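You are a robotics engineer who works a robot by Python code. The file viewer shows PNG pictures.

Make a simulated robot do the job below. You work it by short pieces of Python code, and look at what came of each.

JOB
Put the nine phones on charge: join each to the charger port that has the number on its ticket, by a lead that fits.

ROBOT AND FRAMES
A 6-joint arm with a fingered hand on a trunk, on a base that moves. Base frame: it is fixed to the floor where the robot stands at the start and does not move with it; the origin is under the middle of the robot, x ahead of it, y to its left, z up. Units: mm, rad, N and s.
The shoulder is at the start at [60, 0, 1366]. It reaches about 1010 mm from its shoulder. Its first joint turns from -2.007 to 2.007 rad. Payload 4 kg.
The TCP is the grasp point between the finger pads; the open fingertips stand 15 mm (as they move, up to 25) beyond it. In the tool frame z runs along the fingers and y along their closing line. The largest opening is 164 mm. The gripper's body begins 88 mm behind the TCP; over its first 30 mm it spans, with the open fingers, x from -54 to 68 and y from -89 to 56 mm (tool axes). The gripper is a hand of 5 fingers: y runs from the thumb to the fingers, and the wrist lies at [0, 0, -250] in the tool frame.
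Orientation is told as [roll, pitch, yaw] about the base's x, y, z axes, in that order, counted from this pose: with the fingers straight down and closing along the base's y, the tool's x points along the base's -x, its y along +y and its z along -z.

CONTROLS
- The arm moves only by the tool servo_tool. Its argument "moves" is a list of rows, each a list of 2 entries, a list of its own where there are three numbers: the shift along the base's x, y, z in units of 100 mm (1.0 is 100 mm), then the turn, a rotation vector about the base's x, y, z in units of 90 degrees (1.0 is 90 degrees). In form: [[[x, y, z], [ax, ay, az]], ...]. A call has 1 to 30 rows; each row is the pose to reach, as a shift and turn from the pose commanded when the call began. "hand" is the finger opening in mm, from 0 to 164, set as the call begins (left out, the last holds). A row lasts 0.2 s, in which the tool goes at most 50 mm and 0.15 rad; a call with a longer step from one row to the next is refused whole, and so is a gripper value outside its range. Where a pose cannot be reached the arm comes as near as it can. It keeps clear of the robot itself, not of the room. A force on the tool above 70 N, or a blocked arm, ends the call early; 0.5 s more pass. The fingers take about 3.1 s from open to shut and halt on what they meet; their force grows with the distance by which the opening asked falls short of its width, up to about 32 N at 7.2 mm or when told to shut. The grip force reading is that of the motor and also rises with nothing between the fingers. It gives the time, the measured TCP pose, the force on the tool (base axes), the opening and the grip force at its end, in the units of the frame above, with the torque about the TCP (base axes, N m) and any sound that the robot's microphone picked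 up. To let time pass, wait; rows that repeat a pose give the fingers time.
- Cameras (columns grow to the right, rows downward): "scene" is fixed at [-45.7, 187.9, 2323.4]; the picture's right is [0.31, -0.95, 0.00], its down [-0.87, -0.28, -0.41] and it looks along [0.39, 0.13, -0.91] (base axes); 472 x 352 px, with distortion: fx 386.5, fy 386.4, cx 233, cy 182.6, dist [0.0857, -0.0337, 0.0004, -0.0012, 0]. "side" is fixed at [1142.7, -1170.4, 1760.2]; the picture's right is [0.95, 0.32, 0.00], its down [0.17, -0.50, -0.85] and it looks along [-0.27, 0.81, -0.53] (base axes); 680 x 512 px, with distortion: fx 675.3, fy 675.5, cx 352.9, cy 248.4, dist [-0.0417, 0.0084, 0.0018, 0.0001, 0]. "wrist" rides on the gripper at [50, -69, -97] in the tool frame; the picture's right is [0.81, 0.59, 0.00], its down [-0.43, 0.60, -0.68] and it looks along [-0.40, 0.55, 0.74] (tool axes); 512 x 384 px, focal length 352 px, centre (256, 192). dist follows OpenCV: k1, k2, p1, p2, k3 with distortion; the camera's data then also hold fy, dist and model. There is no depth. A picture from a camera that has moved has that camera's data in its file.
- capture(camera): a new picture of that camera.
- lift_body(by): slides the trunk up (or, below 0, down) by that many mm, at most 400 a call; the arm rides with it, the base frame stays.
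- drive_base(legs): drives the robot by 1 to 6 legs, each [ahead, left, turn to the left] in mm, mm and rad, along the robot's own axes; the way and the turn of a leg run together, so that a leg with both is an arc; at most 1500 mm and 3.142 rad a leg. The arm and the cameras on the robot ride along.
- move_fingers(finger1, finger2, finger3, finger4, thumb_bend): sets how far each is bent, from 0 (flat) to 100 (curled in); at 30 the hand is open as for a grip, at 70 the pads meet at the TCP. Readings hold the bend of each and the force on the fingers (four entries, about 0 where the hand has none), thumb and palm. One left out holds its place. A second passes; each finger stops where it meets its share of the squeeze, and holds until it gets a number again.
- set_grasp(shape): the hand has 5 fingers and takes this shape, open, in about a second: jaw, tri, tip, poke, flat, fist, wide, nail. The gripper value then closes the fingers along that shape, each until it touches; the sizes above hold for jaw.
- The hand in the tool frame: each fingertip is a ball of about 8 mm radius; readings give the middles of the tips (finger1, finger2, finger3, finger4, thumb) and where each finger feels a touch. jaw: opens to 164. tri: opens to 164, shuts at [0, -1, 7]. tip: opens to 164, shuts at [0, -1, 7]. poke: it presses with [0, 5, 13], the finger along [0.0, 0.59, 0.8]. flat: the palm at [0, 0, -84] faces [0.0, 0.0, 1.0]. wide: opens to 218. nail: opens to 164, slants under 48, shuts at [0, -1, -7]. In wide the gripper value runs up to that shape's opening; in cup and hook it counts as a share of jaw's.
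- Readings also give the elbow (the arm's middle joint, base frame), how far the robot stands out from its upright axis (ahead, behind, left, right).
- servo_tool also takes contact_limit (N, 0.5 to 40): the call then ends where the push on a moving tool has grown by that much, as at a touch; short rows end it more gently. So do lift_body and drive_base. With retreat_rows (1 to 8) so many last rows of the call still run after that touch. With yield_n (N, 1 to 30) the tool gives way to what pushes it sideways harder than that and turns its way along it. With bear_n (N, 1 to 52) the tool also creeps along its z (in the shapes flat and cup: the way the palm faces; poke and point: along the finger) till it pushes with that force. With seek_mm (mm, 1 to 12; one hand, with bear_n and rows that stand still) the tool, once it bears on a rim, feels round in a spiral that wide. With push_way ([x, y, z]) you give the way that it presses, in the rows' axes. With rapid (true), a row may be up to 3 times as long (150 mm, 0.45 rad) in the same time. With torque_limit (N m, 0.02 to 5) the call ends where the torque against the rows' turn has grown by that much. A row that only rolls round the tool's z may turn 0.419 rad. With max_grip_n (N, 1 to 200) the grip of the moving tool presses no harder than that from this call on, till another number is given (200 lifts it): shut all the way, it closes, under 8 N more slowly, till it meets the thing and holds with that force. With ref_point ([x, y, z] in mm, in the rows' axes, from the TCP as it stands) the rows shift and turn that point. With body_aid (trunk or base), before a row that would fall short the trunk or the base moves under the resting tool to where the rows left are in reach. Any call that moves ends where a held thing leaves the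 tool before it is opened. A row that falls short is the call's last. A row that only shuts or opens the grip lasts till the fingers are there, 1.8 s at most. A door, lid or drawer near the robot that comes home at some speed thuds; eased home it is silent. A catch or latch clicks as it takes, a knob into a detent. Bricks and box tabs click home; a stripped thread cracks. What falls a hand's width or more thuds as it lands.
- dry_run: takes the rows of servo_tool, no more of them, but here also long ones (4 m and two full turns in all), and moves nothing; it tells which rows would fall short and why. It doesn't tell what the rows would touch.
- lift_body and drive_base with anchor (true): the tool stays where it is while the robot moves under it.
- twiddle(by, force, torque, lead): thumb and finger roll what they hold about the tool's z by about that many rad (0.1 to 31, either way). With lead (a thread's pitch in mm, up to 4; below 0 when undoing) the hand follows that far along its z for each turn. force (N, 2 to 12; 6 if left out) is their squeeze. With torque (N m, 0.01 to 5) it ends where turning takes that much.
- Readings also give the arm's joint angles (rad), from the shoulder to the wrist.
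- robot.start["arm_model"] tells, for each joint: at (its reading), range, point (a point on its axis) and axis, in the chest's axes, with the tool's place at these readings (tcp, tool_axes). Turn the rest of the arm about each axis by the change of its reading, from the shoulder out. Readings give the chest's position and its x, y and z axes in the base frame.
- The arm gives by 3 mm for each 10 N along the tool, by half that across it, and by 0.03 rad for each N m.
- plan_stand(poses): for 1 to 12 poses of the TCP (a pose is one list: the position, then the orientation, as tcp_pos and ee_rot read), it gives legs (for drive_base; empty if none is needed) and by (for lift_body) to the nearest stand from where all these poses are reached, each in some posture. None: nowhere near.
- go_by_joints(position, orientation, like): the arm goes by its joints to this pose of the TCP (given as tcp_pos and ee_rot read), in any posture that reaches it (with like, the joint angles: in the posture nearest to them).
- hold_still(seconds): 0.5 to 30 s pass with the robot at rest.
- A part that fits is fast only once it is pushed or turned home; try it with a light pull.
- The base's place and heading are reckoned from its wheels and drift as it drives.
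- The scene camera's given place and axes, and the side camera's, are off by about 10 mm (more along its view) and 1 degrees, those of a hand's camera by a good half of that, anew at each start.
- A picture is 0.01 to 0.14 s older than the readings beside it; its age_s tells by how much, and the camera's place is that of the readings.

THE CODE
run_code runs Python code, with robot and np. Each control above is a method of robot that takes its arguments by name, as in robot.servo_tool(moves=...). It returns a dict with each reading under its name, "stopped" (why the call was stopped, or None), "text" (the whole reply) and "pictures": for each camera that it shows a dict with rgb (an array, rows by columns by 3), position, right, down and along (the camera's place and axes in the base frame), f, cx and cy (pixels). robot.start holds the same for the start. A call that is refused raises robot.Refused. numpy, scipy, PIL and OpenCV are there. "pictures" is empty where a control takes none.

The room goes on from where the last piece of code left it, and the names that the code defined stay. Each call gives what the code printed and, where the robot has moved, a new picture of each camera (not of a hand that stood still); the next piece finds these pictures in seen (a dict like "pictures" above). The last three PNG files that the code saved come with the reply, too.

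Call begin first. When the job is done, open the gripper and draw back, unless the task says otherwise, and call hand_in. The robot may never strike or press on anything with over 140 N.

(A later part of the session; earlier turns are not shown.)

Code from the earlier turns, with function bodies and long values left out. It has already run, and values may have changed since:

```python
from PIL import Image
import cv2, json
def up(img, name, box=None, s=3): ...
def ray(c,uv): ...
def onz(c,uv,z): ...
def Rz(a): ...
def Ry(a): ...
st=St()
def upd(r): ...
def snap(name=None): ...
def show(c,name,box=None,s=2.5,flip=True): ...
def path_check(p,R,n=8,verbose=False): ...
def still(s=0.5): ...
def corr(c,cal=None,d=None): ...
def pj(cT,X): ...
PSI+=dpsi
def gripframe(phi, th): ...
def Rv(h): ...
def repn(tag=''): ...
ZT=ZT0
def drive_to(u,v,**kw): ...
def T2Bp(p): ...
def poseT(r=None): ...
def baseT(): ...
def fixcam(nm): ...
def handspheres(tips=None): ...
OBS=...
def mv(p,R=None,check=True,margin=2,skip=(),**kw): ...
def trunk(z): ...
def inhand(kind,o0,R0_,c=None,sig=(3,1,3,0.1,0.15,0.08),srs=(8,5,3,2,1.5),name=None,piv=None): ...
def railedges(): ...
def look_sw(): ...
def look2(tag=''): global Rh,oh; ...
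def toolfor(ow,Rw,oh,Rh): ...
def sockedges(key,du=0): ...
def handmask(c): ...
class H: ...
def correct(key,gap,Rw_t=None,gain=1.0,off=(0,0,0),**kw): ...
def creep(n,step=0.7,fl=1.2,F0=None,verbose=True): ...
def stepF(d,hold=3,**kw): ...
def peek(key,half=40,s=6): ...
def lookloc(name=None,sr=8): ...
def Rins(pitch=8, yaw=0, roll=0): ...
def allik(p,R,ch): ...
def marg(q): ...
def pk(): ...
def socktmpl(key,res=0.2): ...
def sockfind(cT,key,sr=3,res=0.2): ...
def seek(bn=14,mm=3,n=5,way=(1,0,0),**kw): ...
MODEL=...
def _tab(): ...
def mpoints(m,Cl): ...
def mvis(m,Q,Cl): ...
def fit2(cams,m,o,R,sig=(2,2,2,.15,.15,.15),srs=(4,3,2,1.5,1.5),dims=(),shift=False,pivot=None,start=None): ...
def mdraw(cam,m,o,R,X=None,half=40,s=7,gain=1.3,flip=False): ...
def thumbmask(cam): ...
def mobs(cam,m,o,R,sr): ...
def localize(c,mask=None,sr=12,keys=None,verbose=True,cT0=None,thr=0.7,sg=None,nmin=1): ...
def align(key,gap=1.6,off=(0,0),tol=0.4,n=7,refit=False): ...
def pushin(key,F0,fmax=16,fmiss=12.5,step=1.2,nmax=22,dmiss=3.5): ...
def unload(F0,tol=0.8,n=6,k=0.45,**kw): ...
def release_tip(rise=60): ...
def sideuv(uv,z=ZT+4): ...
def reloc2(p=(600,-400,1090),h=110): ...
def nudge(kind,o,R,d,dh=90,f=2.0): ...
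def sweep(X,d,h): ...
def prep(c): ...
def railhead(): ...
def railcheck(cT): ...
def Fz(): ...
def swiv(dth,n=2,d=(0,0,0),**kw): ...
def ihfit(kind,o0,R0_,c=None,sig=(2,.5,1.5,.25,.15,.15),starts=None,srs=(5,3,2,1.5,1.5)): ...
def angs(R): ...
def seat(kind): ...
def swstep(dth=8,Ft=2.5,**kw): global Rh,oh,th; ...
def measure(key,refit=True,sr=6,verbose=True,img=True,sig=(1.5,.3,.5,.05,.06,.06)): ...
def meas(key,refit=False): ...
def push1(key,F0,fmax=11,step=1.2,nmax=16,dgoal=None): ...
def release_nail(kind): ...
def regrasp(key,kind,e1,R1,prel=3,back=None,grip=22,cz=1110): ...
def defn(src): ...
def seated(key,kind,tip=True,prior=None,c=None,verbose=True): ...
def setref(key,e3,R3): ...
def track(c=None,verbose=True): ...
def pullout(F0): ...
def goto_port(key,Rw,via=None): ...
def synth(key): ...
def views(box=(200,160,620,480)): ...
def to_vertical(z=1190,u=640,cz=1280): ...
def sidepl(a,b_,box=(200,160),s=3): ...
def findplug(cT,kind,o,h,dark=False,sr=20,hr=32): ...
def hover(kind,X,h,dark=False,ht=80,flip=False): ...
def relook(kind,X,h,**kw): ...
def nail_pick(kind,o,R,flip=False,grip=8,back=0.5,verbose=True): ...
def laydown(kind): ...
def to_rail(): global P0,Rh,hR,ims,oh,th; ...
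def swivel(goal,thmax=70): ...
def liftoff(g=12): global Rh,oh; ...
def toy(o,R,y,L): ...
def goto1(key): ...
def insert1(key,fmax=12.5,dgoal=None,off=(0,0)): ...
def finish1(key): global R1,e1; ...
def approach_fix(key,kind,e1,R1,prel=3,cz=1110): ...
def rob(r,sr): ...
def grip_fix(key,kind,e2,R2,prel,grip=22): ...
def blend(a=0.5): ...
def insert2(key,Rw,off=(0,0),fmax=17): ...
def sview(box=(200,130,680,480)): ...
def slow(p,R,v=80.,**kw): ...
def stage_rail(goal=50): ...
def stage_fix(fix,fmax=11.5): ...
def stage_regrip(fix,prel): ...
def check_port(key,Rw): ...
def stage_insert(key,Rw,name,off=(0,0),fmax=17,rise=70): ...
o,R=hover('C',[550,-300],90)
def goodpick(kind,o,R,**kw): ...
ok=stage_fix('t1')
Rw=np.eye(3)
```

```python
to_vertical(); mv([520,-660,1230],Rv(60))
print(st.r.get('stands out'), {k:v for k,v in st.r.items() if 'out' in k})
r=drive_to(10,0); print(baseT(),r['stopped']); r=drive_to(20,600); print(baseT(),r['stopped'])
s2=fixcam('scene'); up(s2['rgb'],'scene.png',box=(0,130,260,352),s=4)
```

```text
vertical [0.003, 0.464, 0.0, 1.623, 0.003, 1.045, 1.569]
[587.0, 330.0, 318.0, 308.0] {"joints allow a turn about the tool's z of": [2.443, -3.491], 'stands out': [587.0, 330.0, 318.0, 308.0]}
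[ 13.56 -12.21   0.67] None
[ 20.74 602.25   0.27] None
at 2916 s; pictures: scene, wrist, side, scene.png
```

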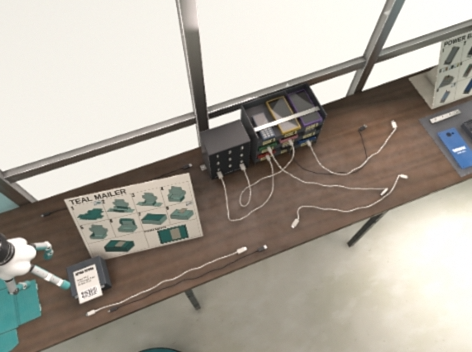

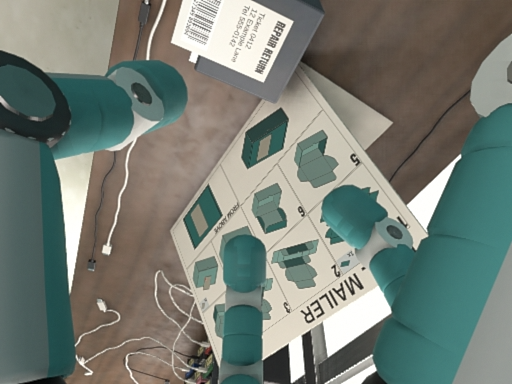

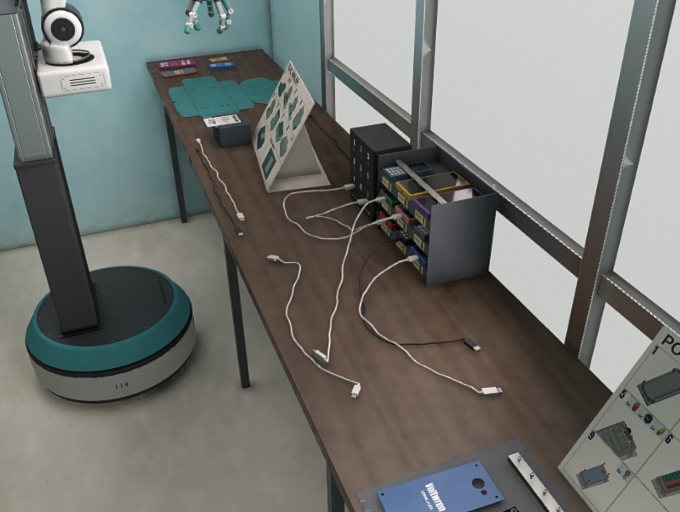

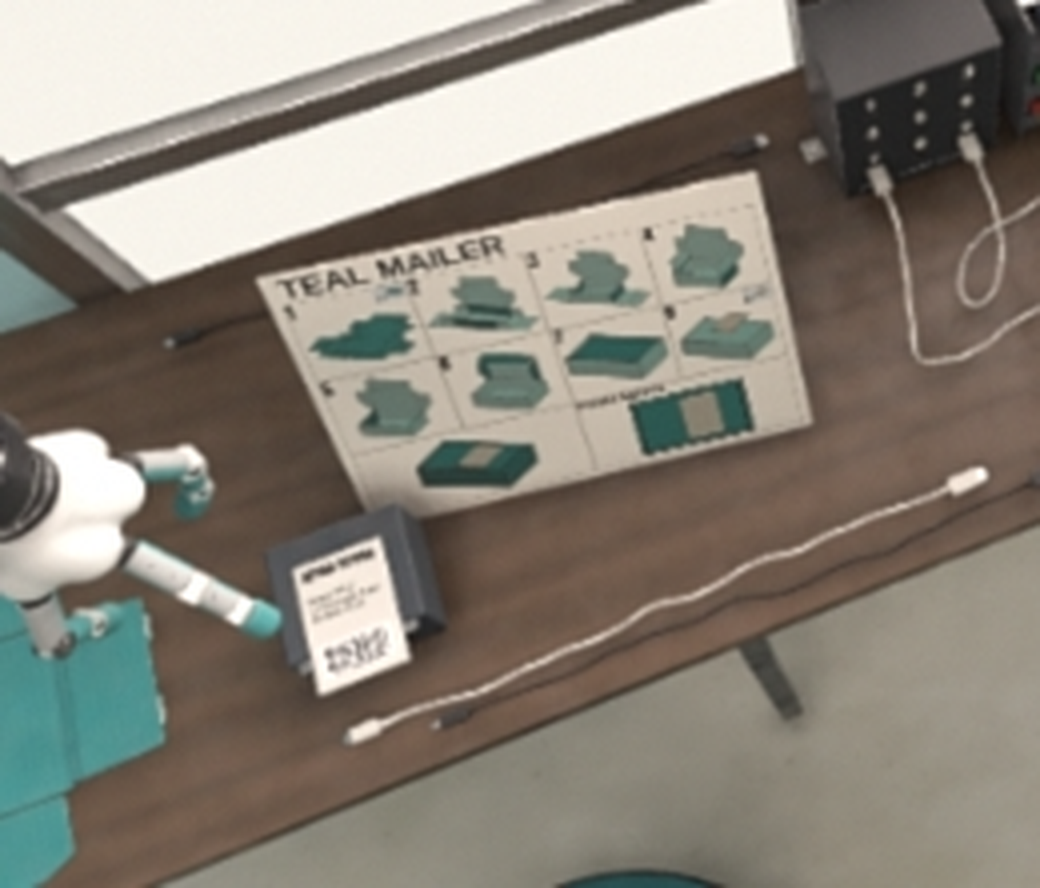

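```python
mv([560,700,1200],Rv(90)); mv([740,700,1060],Rv(90)); still(0.7); c=snap(); cT=corr(c); H.cT=cT
im=cv2.resize(c['rgb'],None,fx=2,fy=2,interpolation=cv2.INTER_CUBIC)
for X,col in [([866,663,ZT+4],(255,0,0)),([930,560,ZT],(0,0,255)),([930,660,ZT],(0,0,255)),([930,760,ZT],(0,0,255)),([610,620,915],(0,255,0))]:
    uv=pj(cT,np.array(X,float)); cv2.circle(im,(int(uv[0]*2),int(uv[1]*2)),5,col,1)
Image.fromarray(im).save('w.png')
```

```text
at 2920 s; pictures: scene, wrist, side, w.png
```

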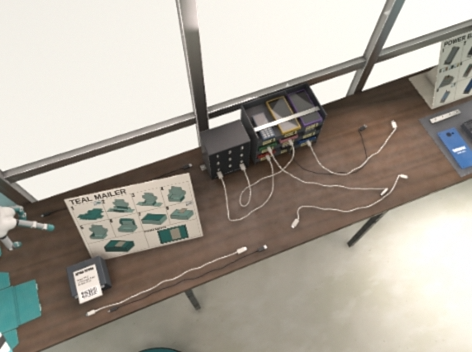

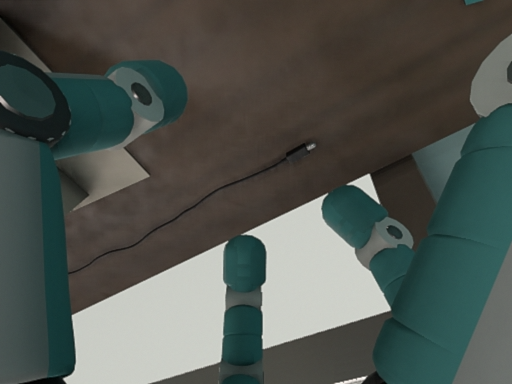

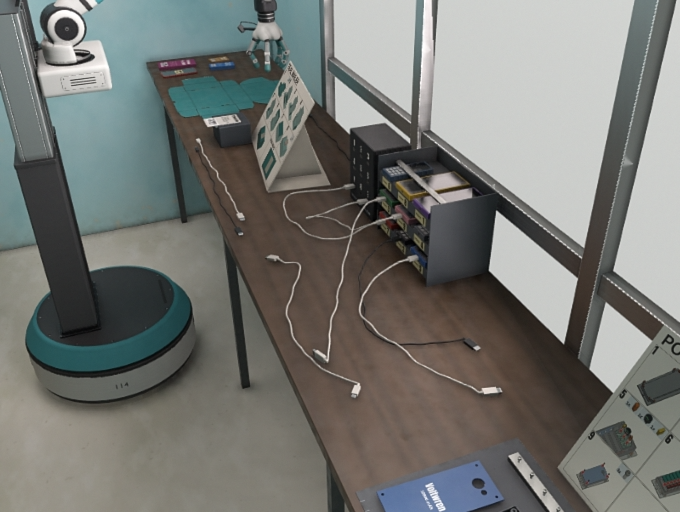

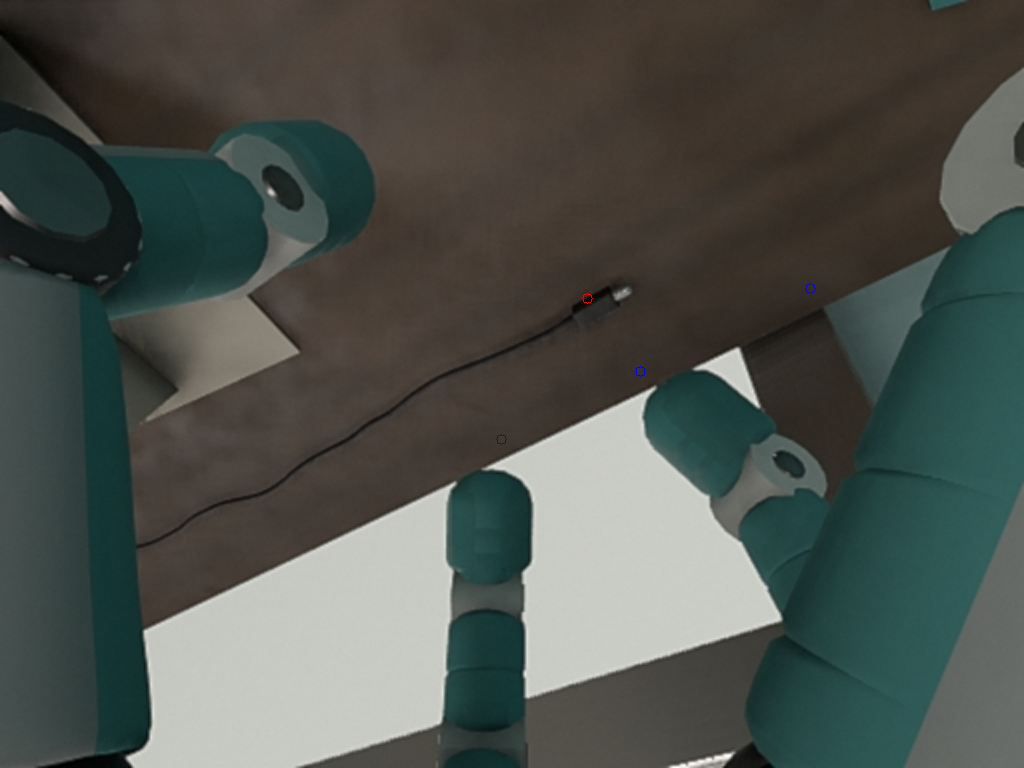

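```python
for nm,uv,z in [('tail',(575,316),ZT+4),('nose',(632,290),ZT+4),('edge1',(150,627),ZT),('edge2',(440,487),ZT),('edge3',(738,348),ZT),('edge4',(945,248),ZT),('signcorner',(298,352),ZT)]:
    print(nm,onz(cT,(uv[0]/2,uv[1]/2),z).round(1))
c2=snap(); mv([740,700,1130],Rv(90)); still(0.6); cT2=corr(snap()); show(cT2,'w.png',s=2,flip=False)
HS=handspheres(); print([(n,s.round(0).tolist()) for n,s in zip(HS[1],HS[0]) if s[1]+s[3]>52])
```

```text
tail [871.8 651.6 855.3]
nose [874.6 684.6 855.3]
edge1 [946.2 167.3 851.3]
edge2 [944.1 497.4 851.3]
edge3 [945.9 712.7 851.3]
edge4 [944.8 822.7 851.3]
signcorner [805.2 507.9 851.3]
[('finger2.0', [34.0, 47.0, -70.0, 10.0]), ('finger2.0', [37.0, 51.0, -58.0, 10.0]), ('finger2.0', [40.0, 56.0, -46.0, 10.0]), ('finger2.1', [39.0, 54.0, -38.0, 10.0]), ('finger2.1', [37.0, 51.0, -30.0, 10.0]), ('finger2.1', [36.0, 49.0, -22.0, 10.0]), ('finger2.1', [34.0, 47.0, -14.0, 10.0]), ('finger2.2', [32.0, 44.0, -10.0, 10.0]), ('finger3.0', [-34.0, 46.0, -70.0, 10.0]), ('finger3.0', [-37.0, 51.0, -58.0, 10.0]), ('finger3.0', [-40.0, 55.0, -45.0, 10.0]), ('finger3.1', [-38.0, 53.0, -37.0, 10.0]), ('finger3.1', [-37.0, 51.0, -29.0, 10.0]), ('finger3.1', [-35.0, 49.0, -22.0, 10.0]), ('finger3.1', [-34.0, 47.0, -14.0, 10.0]), ('finger3.2', [-32.0, 44.0, -9.0, 10.0]), ('wrist', [0.0, 0.0, -250.0, 62.0])]
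at 2922 s; pictures: scene, wrist, side, w.png
```

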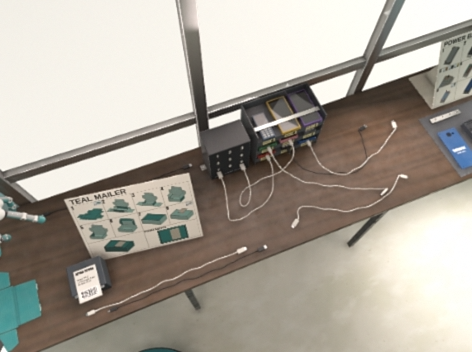

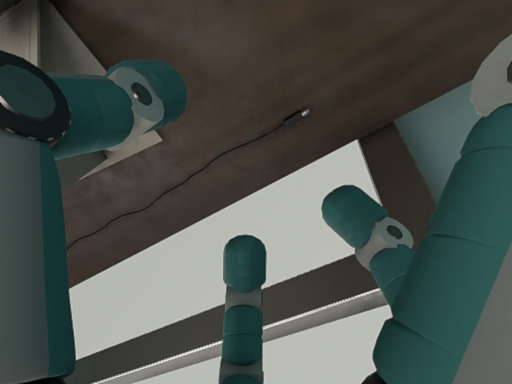

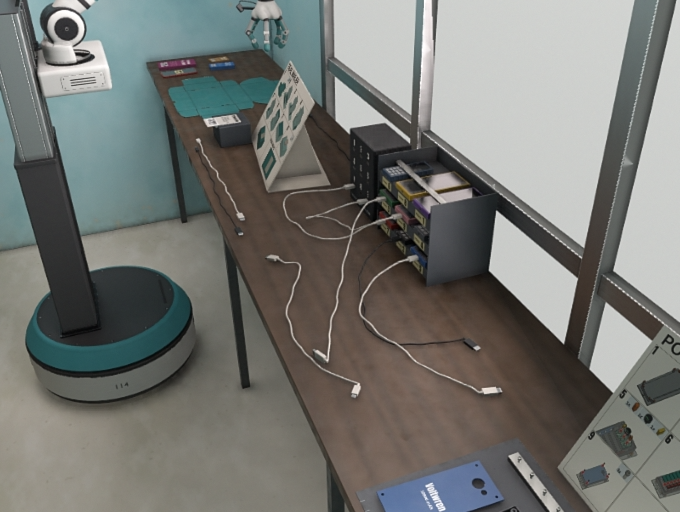

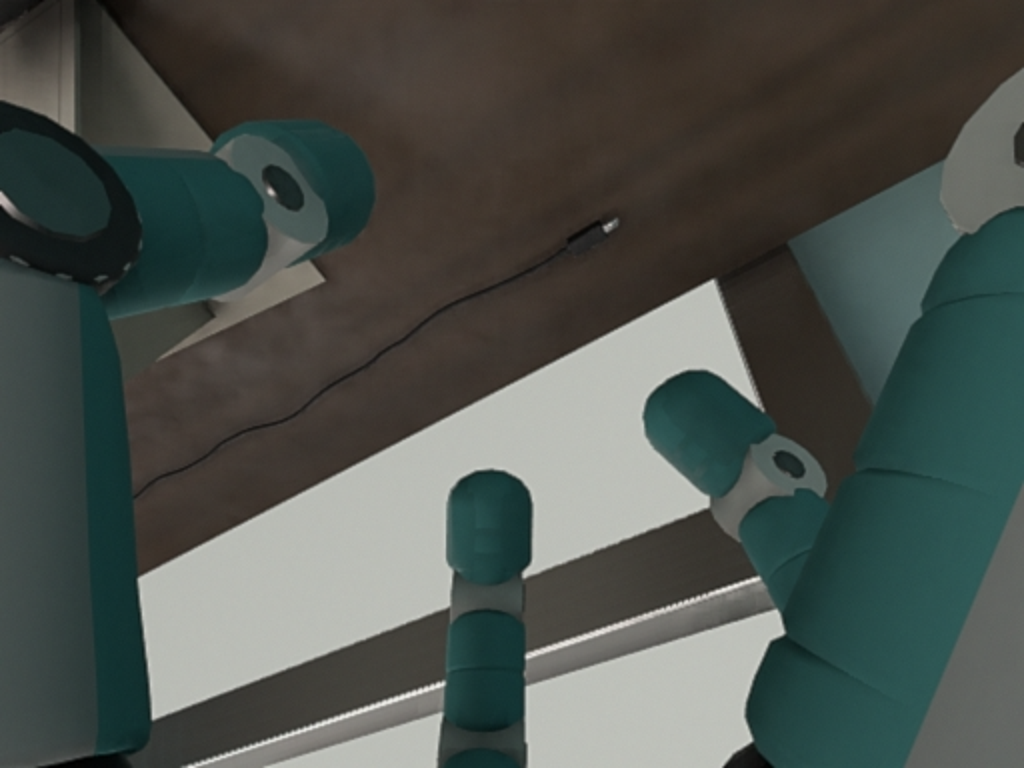

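```python
def linepl(c,a,b):
    o1,r1=ray(c,(a[0]/2,a[1]/2)); o2,r2=ray(c,(b[0]/2,b[1]/2)); n=np.cross(r1,r2); n/=np.linalg.norm(n); return n,n@o1
n1,d1=linepl(cT,(300,767),(780,622)); n2,d2=linepl(cT2,(150,720),(712,508))
print(n1,n2); v0=660; print('rail low edge',np.linalg.solve(np.array([[n1[0],n1[2]],[n2[0],n2[2]]]),[d1-n1[1]*v0,d2-n2[1]*v0]))
n1,d1=linepl(cT,(740,348),(783,620)); n2,d2=linepl(cT2,(718,280),(765,410)); z0=950; print('post',np.linalg.solve(np.array([[n1[0],n1[1]],[n2[0],n2[1]]]),[d1-n1[2]*z0,d2-n2[2]*z0]))
for bu in (20,60,90):
    print(bu,[round(path_check(T2Bp(np.array([873-(bu-baseT()[0]),668,z])),Rz(PSI)@Rv(85))[0],1) for z in (855,950,1100)])
```

```text
[0.47 0.   0.88] [ 0.61 -0.    0.79]
rail low edge [971.57 997.7 ]
post [861.37 727.47]
20 [np.float64(41.0), np.float64(28.9), np.float64(30.1)]
60 [np.float64(10.7), np.float64(0.0), np.float64(4.2)]
90 [np.float64(0.0), np.float64(0.0), np.float64(0.0)]
at 2922 s; pictures: none, as the robot has not moved
```

```python
OBS['window']=([960,-2000,0],[1100,2000,2500])
r=drive_to(95,640,anchor=True); print(baseT(),r['stopped'])
H.kind='B'; H.dark=True
o,R=hover('B',[873,664],85); Image.fromarray(H.im).save('ih.png'); print(st.r['joint angles'])
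```

```text
[ 93.93 640.79   0.16] None
short 4.4 0.003
plug [873.2 674.3 855.6] 90.2 87 0.54 49.4
[-0.058, 1.162, 0.0, 1.021, -0.002, 0.955, 0.147]
at 2929 s; pictures: scene, wrist, side, ih.png
```

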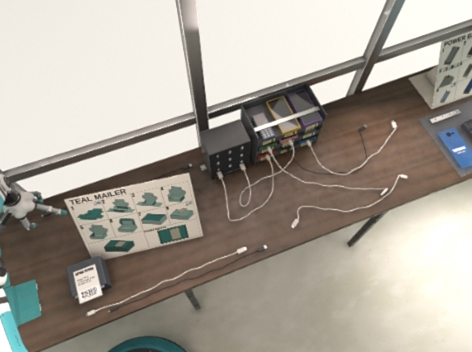

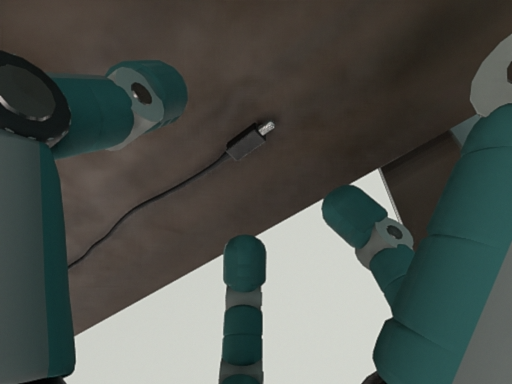

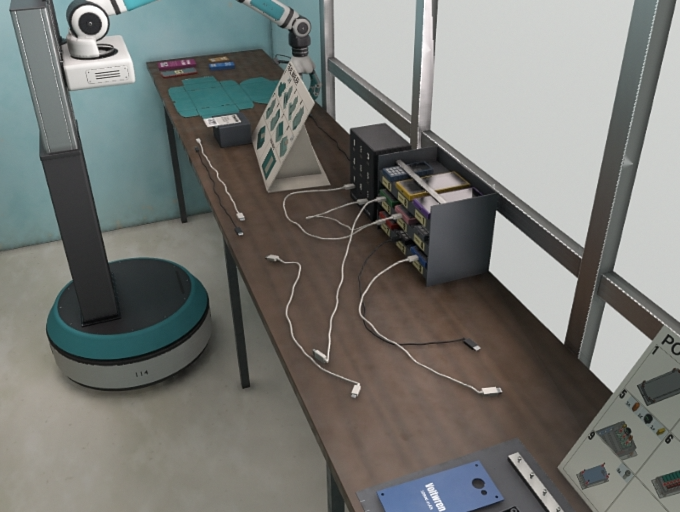

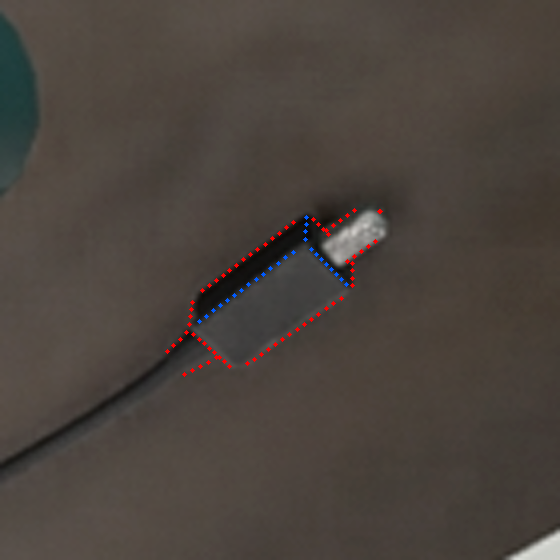

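```python
ok=goodpick('B',o,R); print(ok)
if ok:
    slow([865,690,1000],Rv(90),150); slow([850,720,1250],Ry(np.radians(-12))@Rv(90),150); upd(robot.lift_body(by=250.)); still(1.0); repn(); print(st.r['chest position'])
sc=sview((150,0,400,260))
```

```text
picked p [874.62 661.23 875.87] w 11.6 gf 7.9 ff [0.1, 3.3, 3.8, 0.1, 6.3, 0.1] F [-0.04  0.29 -0.22] tips [7.6, 11.2, -7.8] [-6.4, 9.1, -8.0] [0.0, -13.2, -8.2] [[7.0, 4.0, -5.5], [-6.7, 4.7, -5.1], [-0.8, -6.7, -7.2]] 
  in hand [13.7  0.4 -3.4] th 3 yaw -3 roll 2 24.3
True
 p [ 848.41  720.44 1432.67] w 11.1 gf 8.0 ff [0.0, 3.9, 3.7, 0.0, 7.1, 0.0] F [0.24 0.02 0.08] tips [7.5, 10.7, -7.7] [-7.6, 9.9, -7.4] [0.0, -13.2, -8.2] [[6.7, 3.4, -4.9], [-7.4, 4.8, -5.2], [0.6, -7.0, -7.1]] 
[-324.2, 561.3, 1462.0]
at 2949 s; pictures: scene, wrist, side, ih.png, side.png
```

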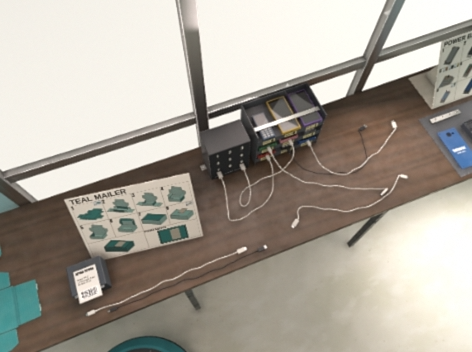

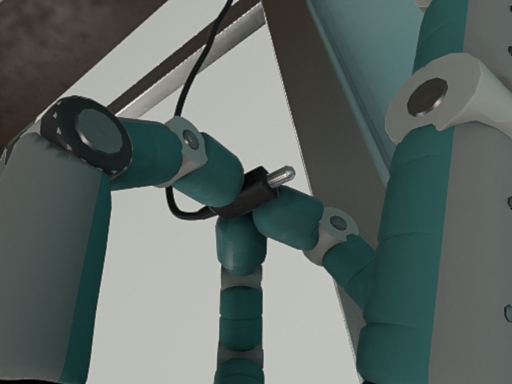

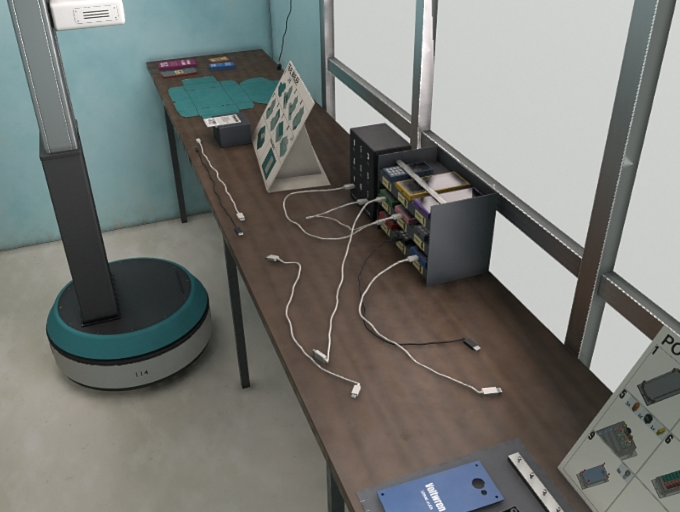

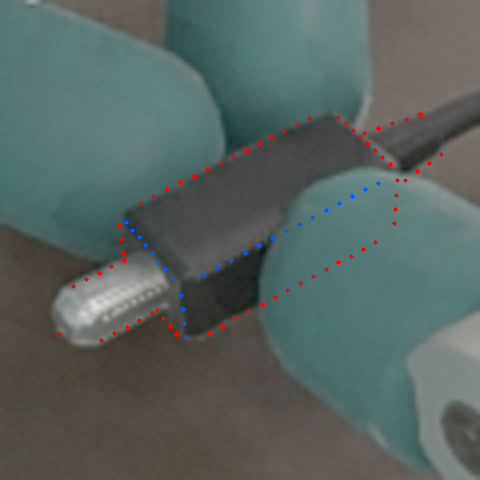

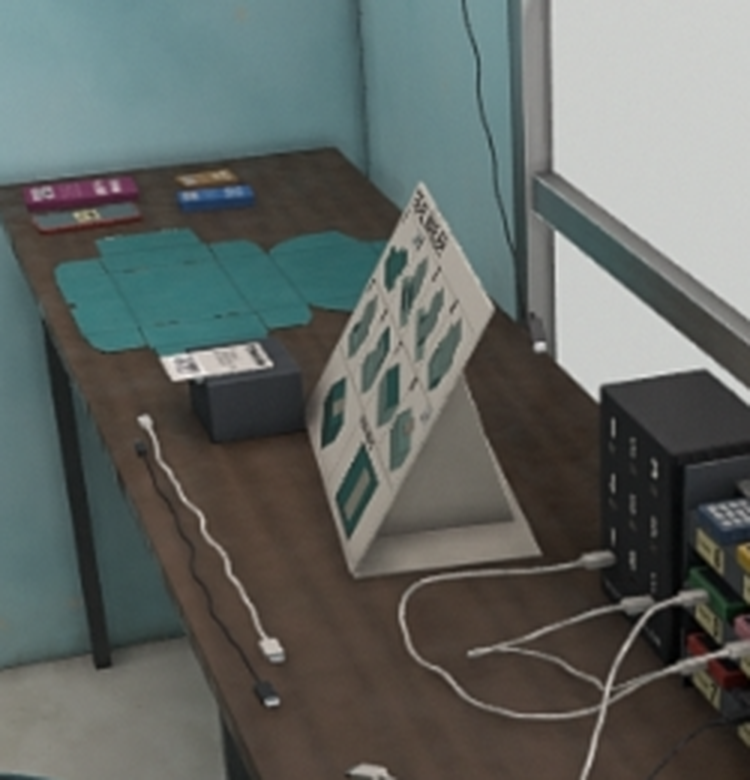

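```python
still(2.0); Tl=Ry(np.radians(-30))
slow([820,760,1530],Tl@Rv(90),80); slow([590,760,1545],Tl@Rv(90),80); still(1.0)
r=drive_to(15,640); print(baseT(),r['stopped'],poseT()[0]); still(1.5); sc=sview((100,0,400,260))
```

```text
[ 22.03 639.97   0.04] None [ 512.32  760.21 1546.67]
at 2969 s; pictures: scene, wrist, side, side.png
```

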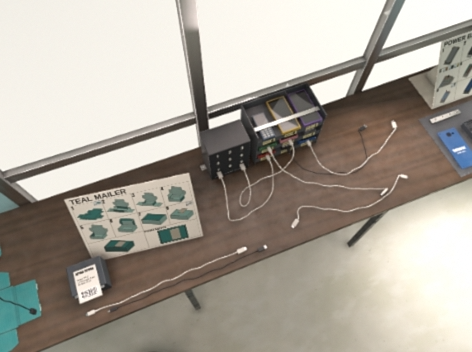

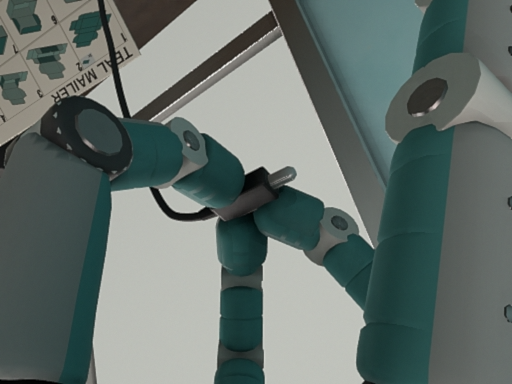

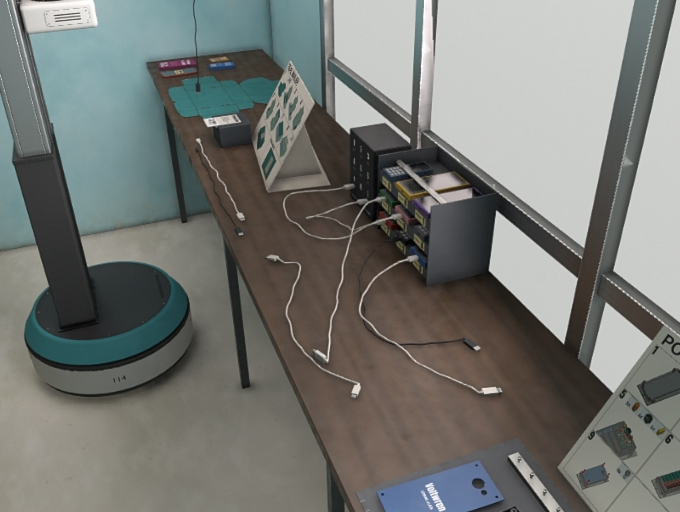

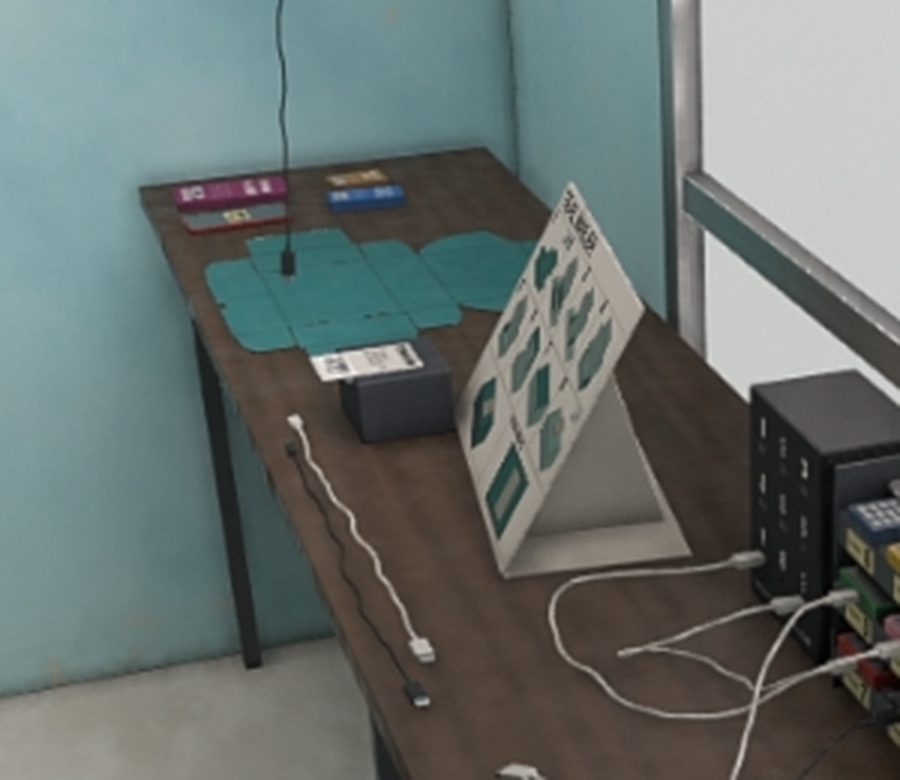

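```python
r=drive_to(15,50); r=drive_to(15,-489); print(baseT(),r['stopped'],poseT()[0]); still(1.0)
slow([535,-670,1500],Ry(np.radians(-12))@Rv(85),80); slow([535,-670,1460],Rv(85),60); still(3.0); repn(); sc=sview((200,200,520,440))
```

```text
[  14.8  -483.49    0.5 ] None [ 509.92 -364.61 1545.87]
 p [ 535.17 -670.71 1461.47] w 10.4 gf 7.9 ff [0.0, 2.9, 4.3, 0.0, 7.9, 0.1] F [ 0.02  0.06 -0.33] tips [7.6, 11.1, -8.3] [-6.9, 10.6, -7.4] [-0.2, -12.2, -7.8] [[7.0, 5.2, -8.0], [-6.6, 4.2, -7.9], [-1.5, -6.9, -7.5]]
at 2991 s; pictures: scene, wrist, side, side.png
```

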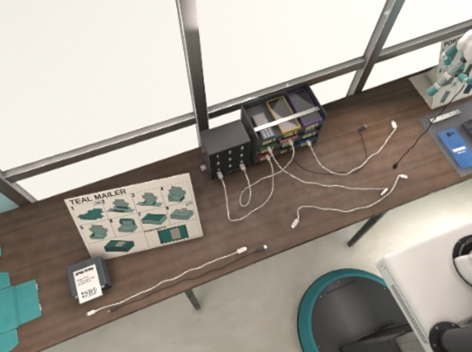

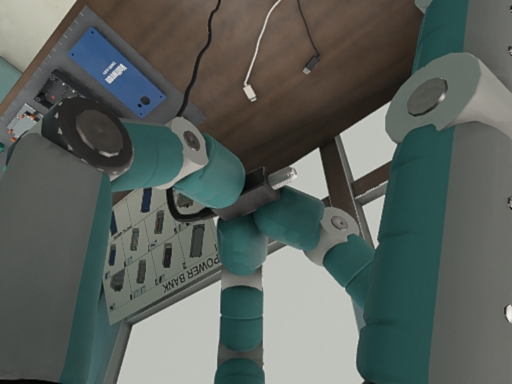

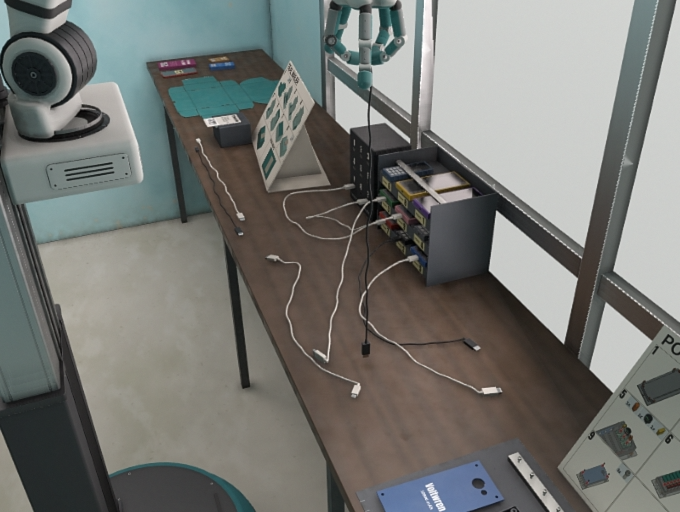

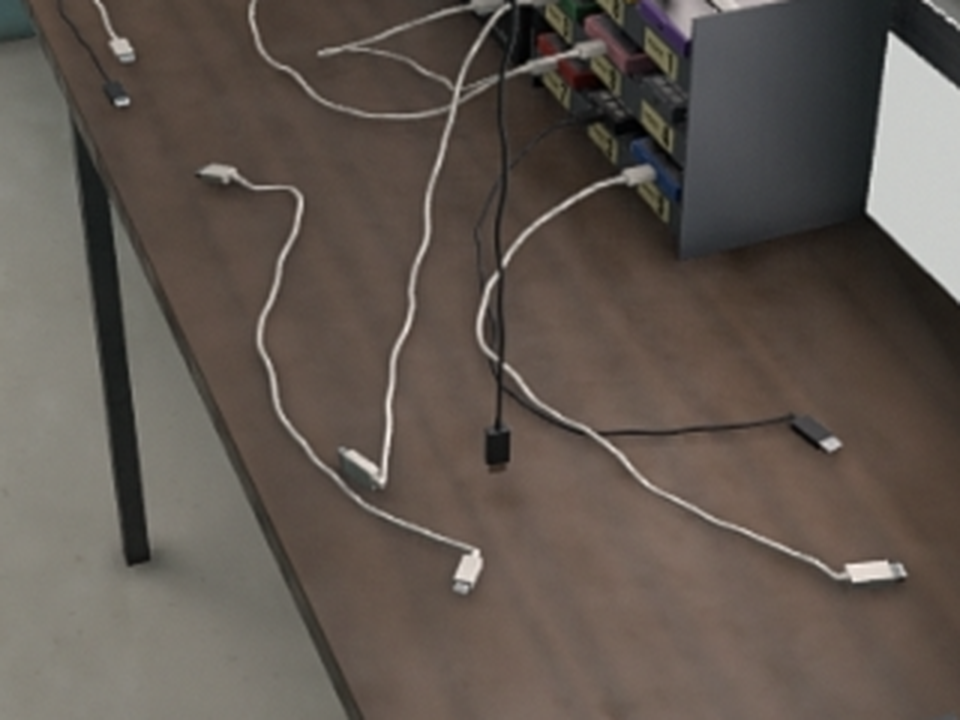

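```python
slow([540,-690,1425],Rv(85),50); slow([540,-630,1400],Rv(88),70); slow([545,-500,1320],Rv(90),100); slow([560,-410,1180],Rv(95),120); trunk(1280); still(0.5); sc=sview((200,200,520,440))
```

```text
at 3004 s; pictures: scene, wrist, side, side.png
```

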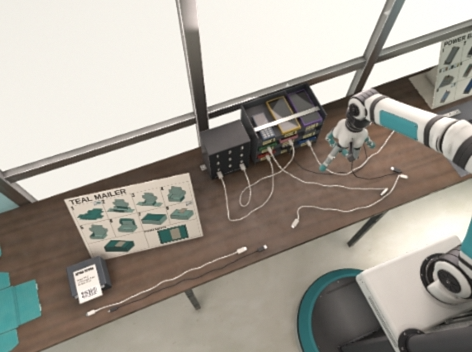

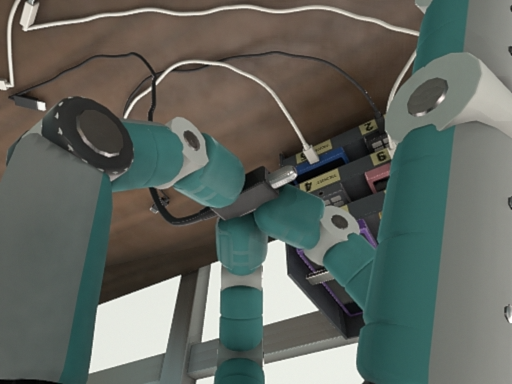

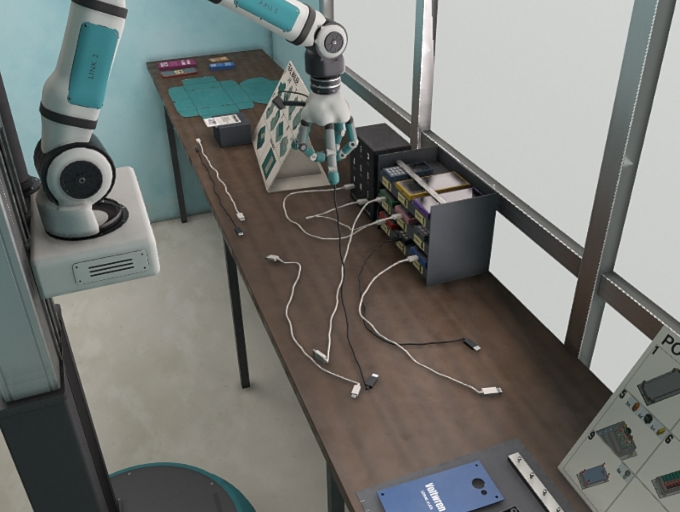

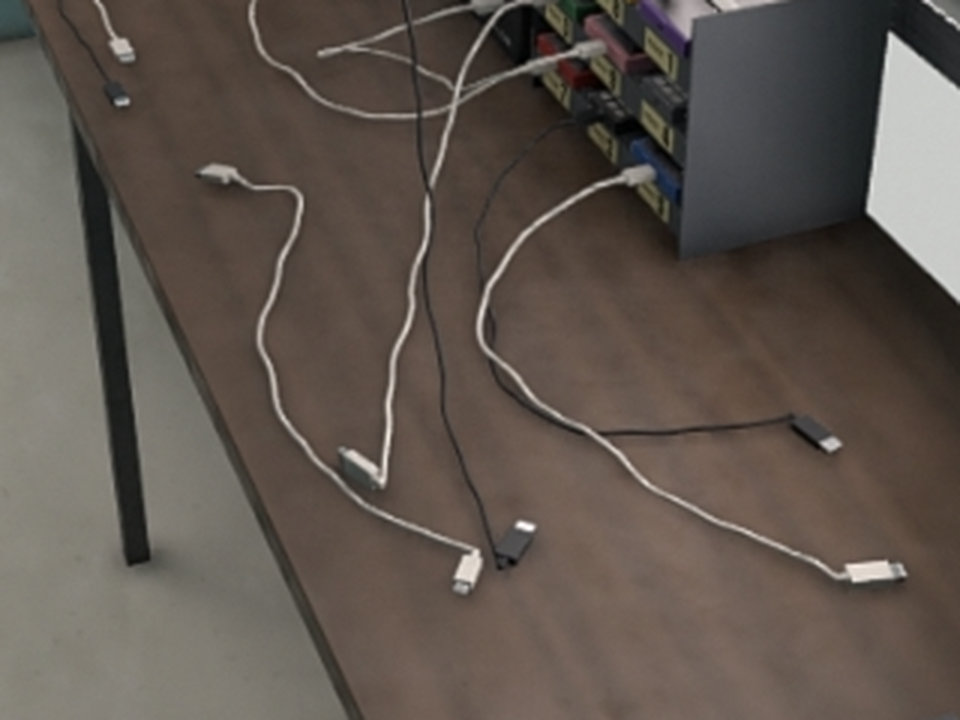

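```python
OBS['window']=([950,-2000,0],[1100,2000,2500])
stage_rail(50)
```

```text
loc ['t1', 'td9', 'td2', 'tt1', 's1'] rms 0.07 d [ 0.31 -0.09 -0.14] [-0.04  0.   -0.17]
over rail [13.9 -0.5 -5.1] th -1 yaw -2 roll 9 25.6
seated p [ 780.35 -491.72 1063.7 ] w 11.5 gf 4.0 ff [0.0, 1.4, 2.4, 0.0, 4.9, 0.0] F [-0.32  1.33  3.91] tips [8.3, 10.6, -7.7] [-6.9, 10.6, -7.4] [0.2, -13.2, -7.3] [[7.6, 3.8, -7.6], [-7.0, 4.1, -8.5], [1.0, -6.9, -7.4]] 
   [14.1 -0.2 -6.4] th 2 yaw -2 roll 1 32.8
8 | th 10 yaw -4 roll -0 cen [ 2.  -0.2 -6.5] sc 32.5 w 11.0 ff [0.0, 1.6, 2.7, 0.0, 3.9] F [0.4 0.1 2.5] b 19.0
16 | th 13 yaw -2 roll 2 cen [ 2.  -0.3 -6.9] sc 32.6 w 11.7 ff [0.0, 2.0, 2.5, 0.0, 3.6] F [-0.1 -0.6  1.6] b 19.0
24 | th 21 yaw -4 roll -11 cen [ 2.4 -0.1 -7.3] sc 32.7 w 12.1 ff [0.1, 2.4, 2.0, 0.1, 4.4] F [0.1 0.4 2. ] b 19.0
32 | th 23 yaw -2 roll -22 cen [ 2.7 -0.5 -8.9] sc 28.9 w 12.2 ff [0.0, 2.6, 2.3, 0.0, 4.2] F [-0.2 -0.1  2.5] b 19.0
40 | th 25 yaw 0 roll -20 cen [ 3.6 -0.6 -8.5] sc 32.8 w 10.6 ff [0.0, 2.0, 1.9, 0.0, 3.6] F [ 0.4 -0.3  2.4] b 19.0
48 | th 28 yaw -0 roll -17 cen [ 3.1  0.9 -6.7] sc 32.6 w 11.2 ff [0.0, 1.7, 0.9, 0.1, 2.6] F [0.3 0.2 0.6] b 18.0
56 | th 39 yaw 2 roll -18 cen [ 4.   0.7 -7.7] sc 34.7 w 10.4 ff [0.0, 1.8, 0.4, 0.0, 1.7] F [0.4 0.1 0.6] b 17.0
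64 | th 49 yaw 6 roll -17 cen [ 4.6  0.9 -7.5] sc 34.0 w 9.9 ff [0.0, 3.2, 0.1, 0.0, 2.6] F [0.2 0.  0.9] b 21.0
70 | th 51 yaw 7 roll -18 cen [ 5.2  0.6 -7.9] sc 36.2 w 9.1 ff [0.1, 3.5, 0.0, 0.1, 1.9] F [ 0.3 -0.5  0.7] b 18.0
off p [ 735.77 -492.04 1082.2 ] w 8.4 gf 8.4 ff [0.0, 6.5, 2.5, 0.1, 5.7, 0.0] F [-0.31  0.25  0.18] tips [7.0, 11.3, -7.7] [-6.5, 7.4, -9.1] [-0.6, -11.0, -7.4] [[5.7, 6.8, -7.2], [0.1, 7.3, -11.4], [1.6, -4.8, -8.8]] 
   [12.1 -0.3  1.1] th 52 yaw 6 roll -19 34.5
at 3037 s; pictures: scene, wrist, side, ih.png
```

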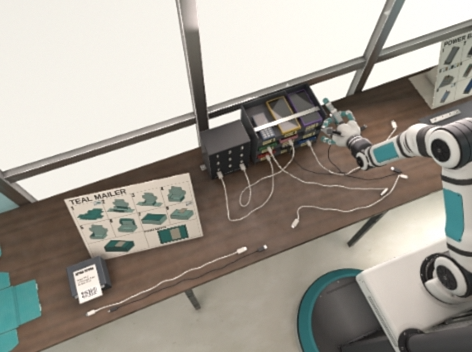

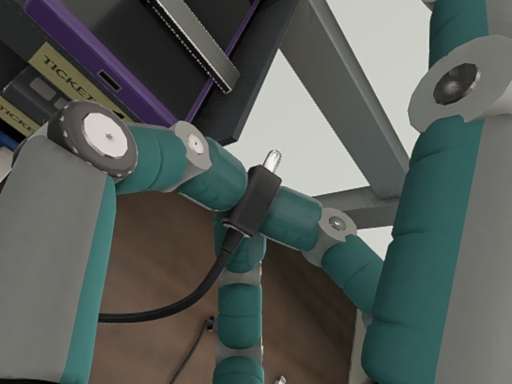

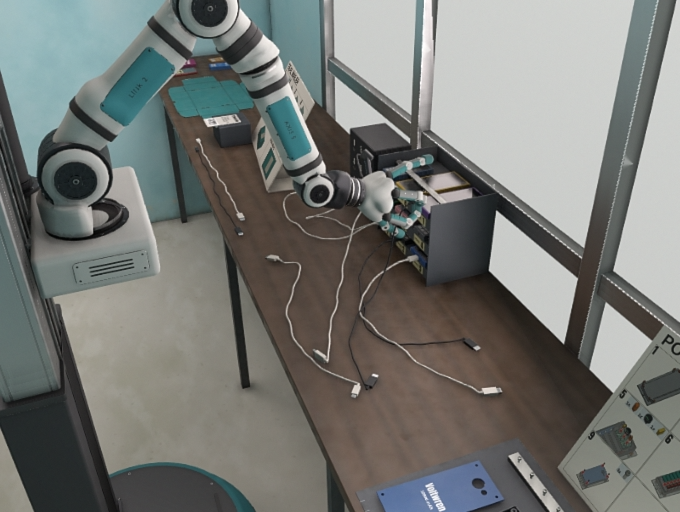

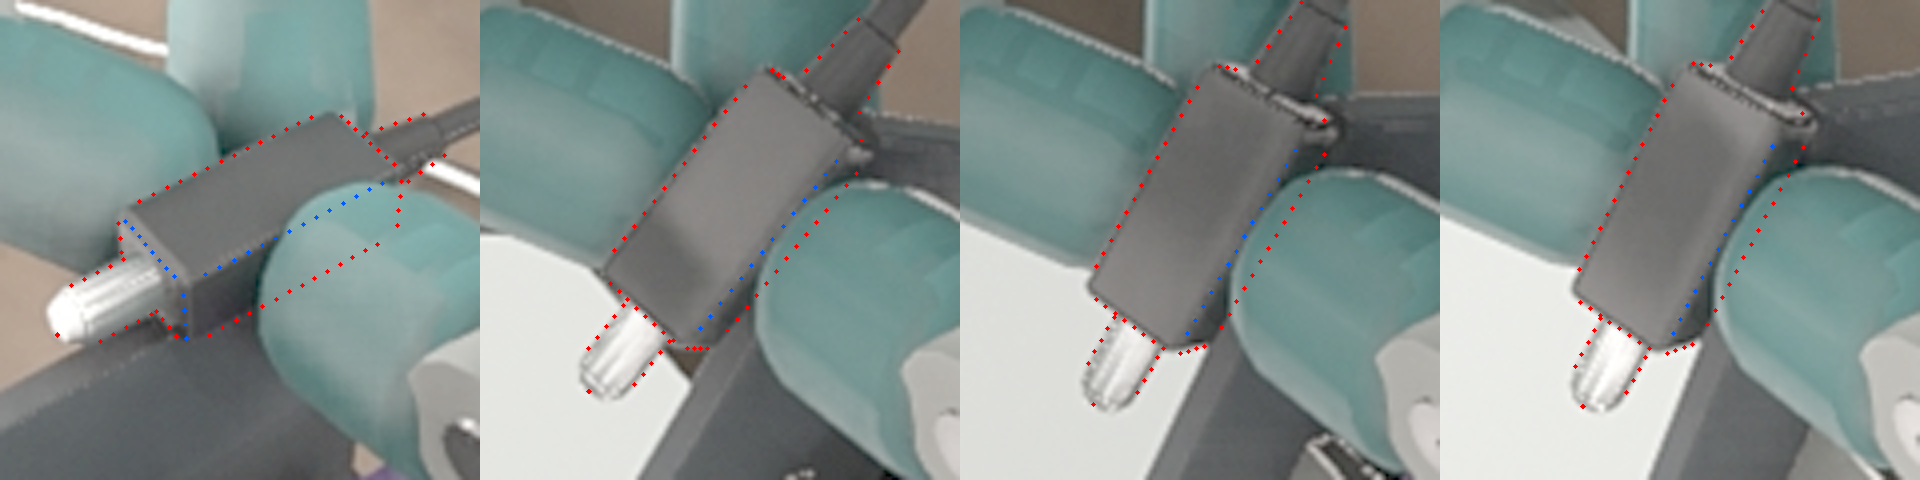

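```python
repn()
ok=stage_fix('t6')
```

```text
 p [ 735.77 -492.04 1082.2 ] w 8.4 gf 8.4 ff [0.0, 6.5, 2.5, 0.1, 5.7, 0.0] F [-0.31  0.25  0.18] tips [7.0, 11.3, -7.7] [-6.5, 7.4, -9.1] [-0.6, -11.0, -7.4] [[5.7, 6.8, -7.2], [0.1, 7.3, -11.4], [1.6, -4.8, -8.8]] 
  clear (4.5, 'rack', 'finger2.2')
  loc ['t6', 'td6', 'p6', 'pd9', 'tt6', 's6'] rms 0.17 d [ 1.18 -0.29 -0.5 ] [-0.07  0.05  0.09]
  ih [12.5  -0.86  1.08] th 51 yaw 9 roll -19 62 30.4
  tip-socket [-17.27  -0.8    4.57] eul [-0.61 -1.92  2.18]
  loc ['pd9', 's6'] rms 0.12 d [ 0.89  1.34 -0.22] [-0.04  0.06  0.08]
  ih [12.49 -0.94  0.96] th 51 yaw 9 roll -18 61 31.2
  tip-socket [-4.65  1.07  0.9 ] eul [ 0.78 -0.17  0.78]
   align [[-2.5, -0.3, -1.3], [-1.8, 1.2, 1.2], [-2.0, -0.9, 0.7], [-0.8, -0.1, -1.2], [-1.3, 0.2, -0.9], [-2.2, 1.3, 1.7], [-0.8, -0.4, -0.1]]
  F0 [-0.1 -0.2  0. ] [ 0.5 -0.5  1.9]
   push -1.7,0.1,-0.3|1,0,3|-0.3,0.4,-0.6  0.1,-0.1,0.2|2,0,3|0.2,0.3,-0.1  0.8,-0.6,-0.4|3,0,2|-0.5,-0.4,-0.1  1.4,1.1,0.1|3,-0,2|-0.5,-0.2,0.1  2.4,0.6,-0.1|2,1,1|-1.5,-0.5,-0.1  3.7,-1.1,-1.1|2,3,0|-2.9,-0.3,-0.5  4.3,-1.4,-2.0|1,7,-2|-3.9,-0.4,-0.4  4.3,-1.6,-2.3|2,8,-2|-4.4,-0.3,-0.6  5.2,-0.9,-2.5|2,8,-2|-6.1,-0.7,-0.6  5.4,-1.0,-2.7|2,7,-2|-6.4,0.1,-0.3  5.2,-0.5,-2.5|3,8,-2|-8.6,-0.7,-1.3
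   push 5.5,-0.6,-2.7|3,8,-2|-9.0,0.2,-1.0  5.9,-1.0,-2.3|3,8,-3|-10.4,-0.1,-1.5  6.0,-0.9,-3.3|3,7,-3|-10.9,-0.5,-0.9  7.0,-2.0,-4.5|2,7,-3|-11.9,-1.2,-1.2
 p [ 758.84 -248.14 1022.9 ] w 9.6 gf 12.0 ff [0.0, 13.0, 2.6, 0.1, 11.4, 0.0] F [-11.95  -1.43  -1.2 ] tips [5.7, 10.5, -9.6] [-5.1, 6.9, -10.1] [0.3, -10.3, -9.9] [[4.4, 5.7, -9.2], [-1.9, 5.3, -13.1], [1.6, -4.3, -10.3]]
at 3068 s; pictures: scene, wrist, side, ih.png
```

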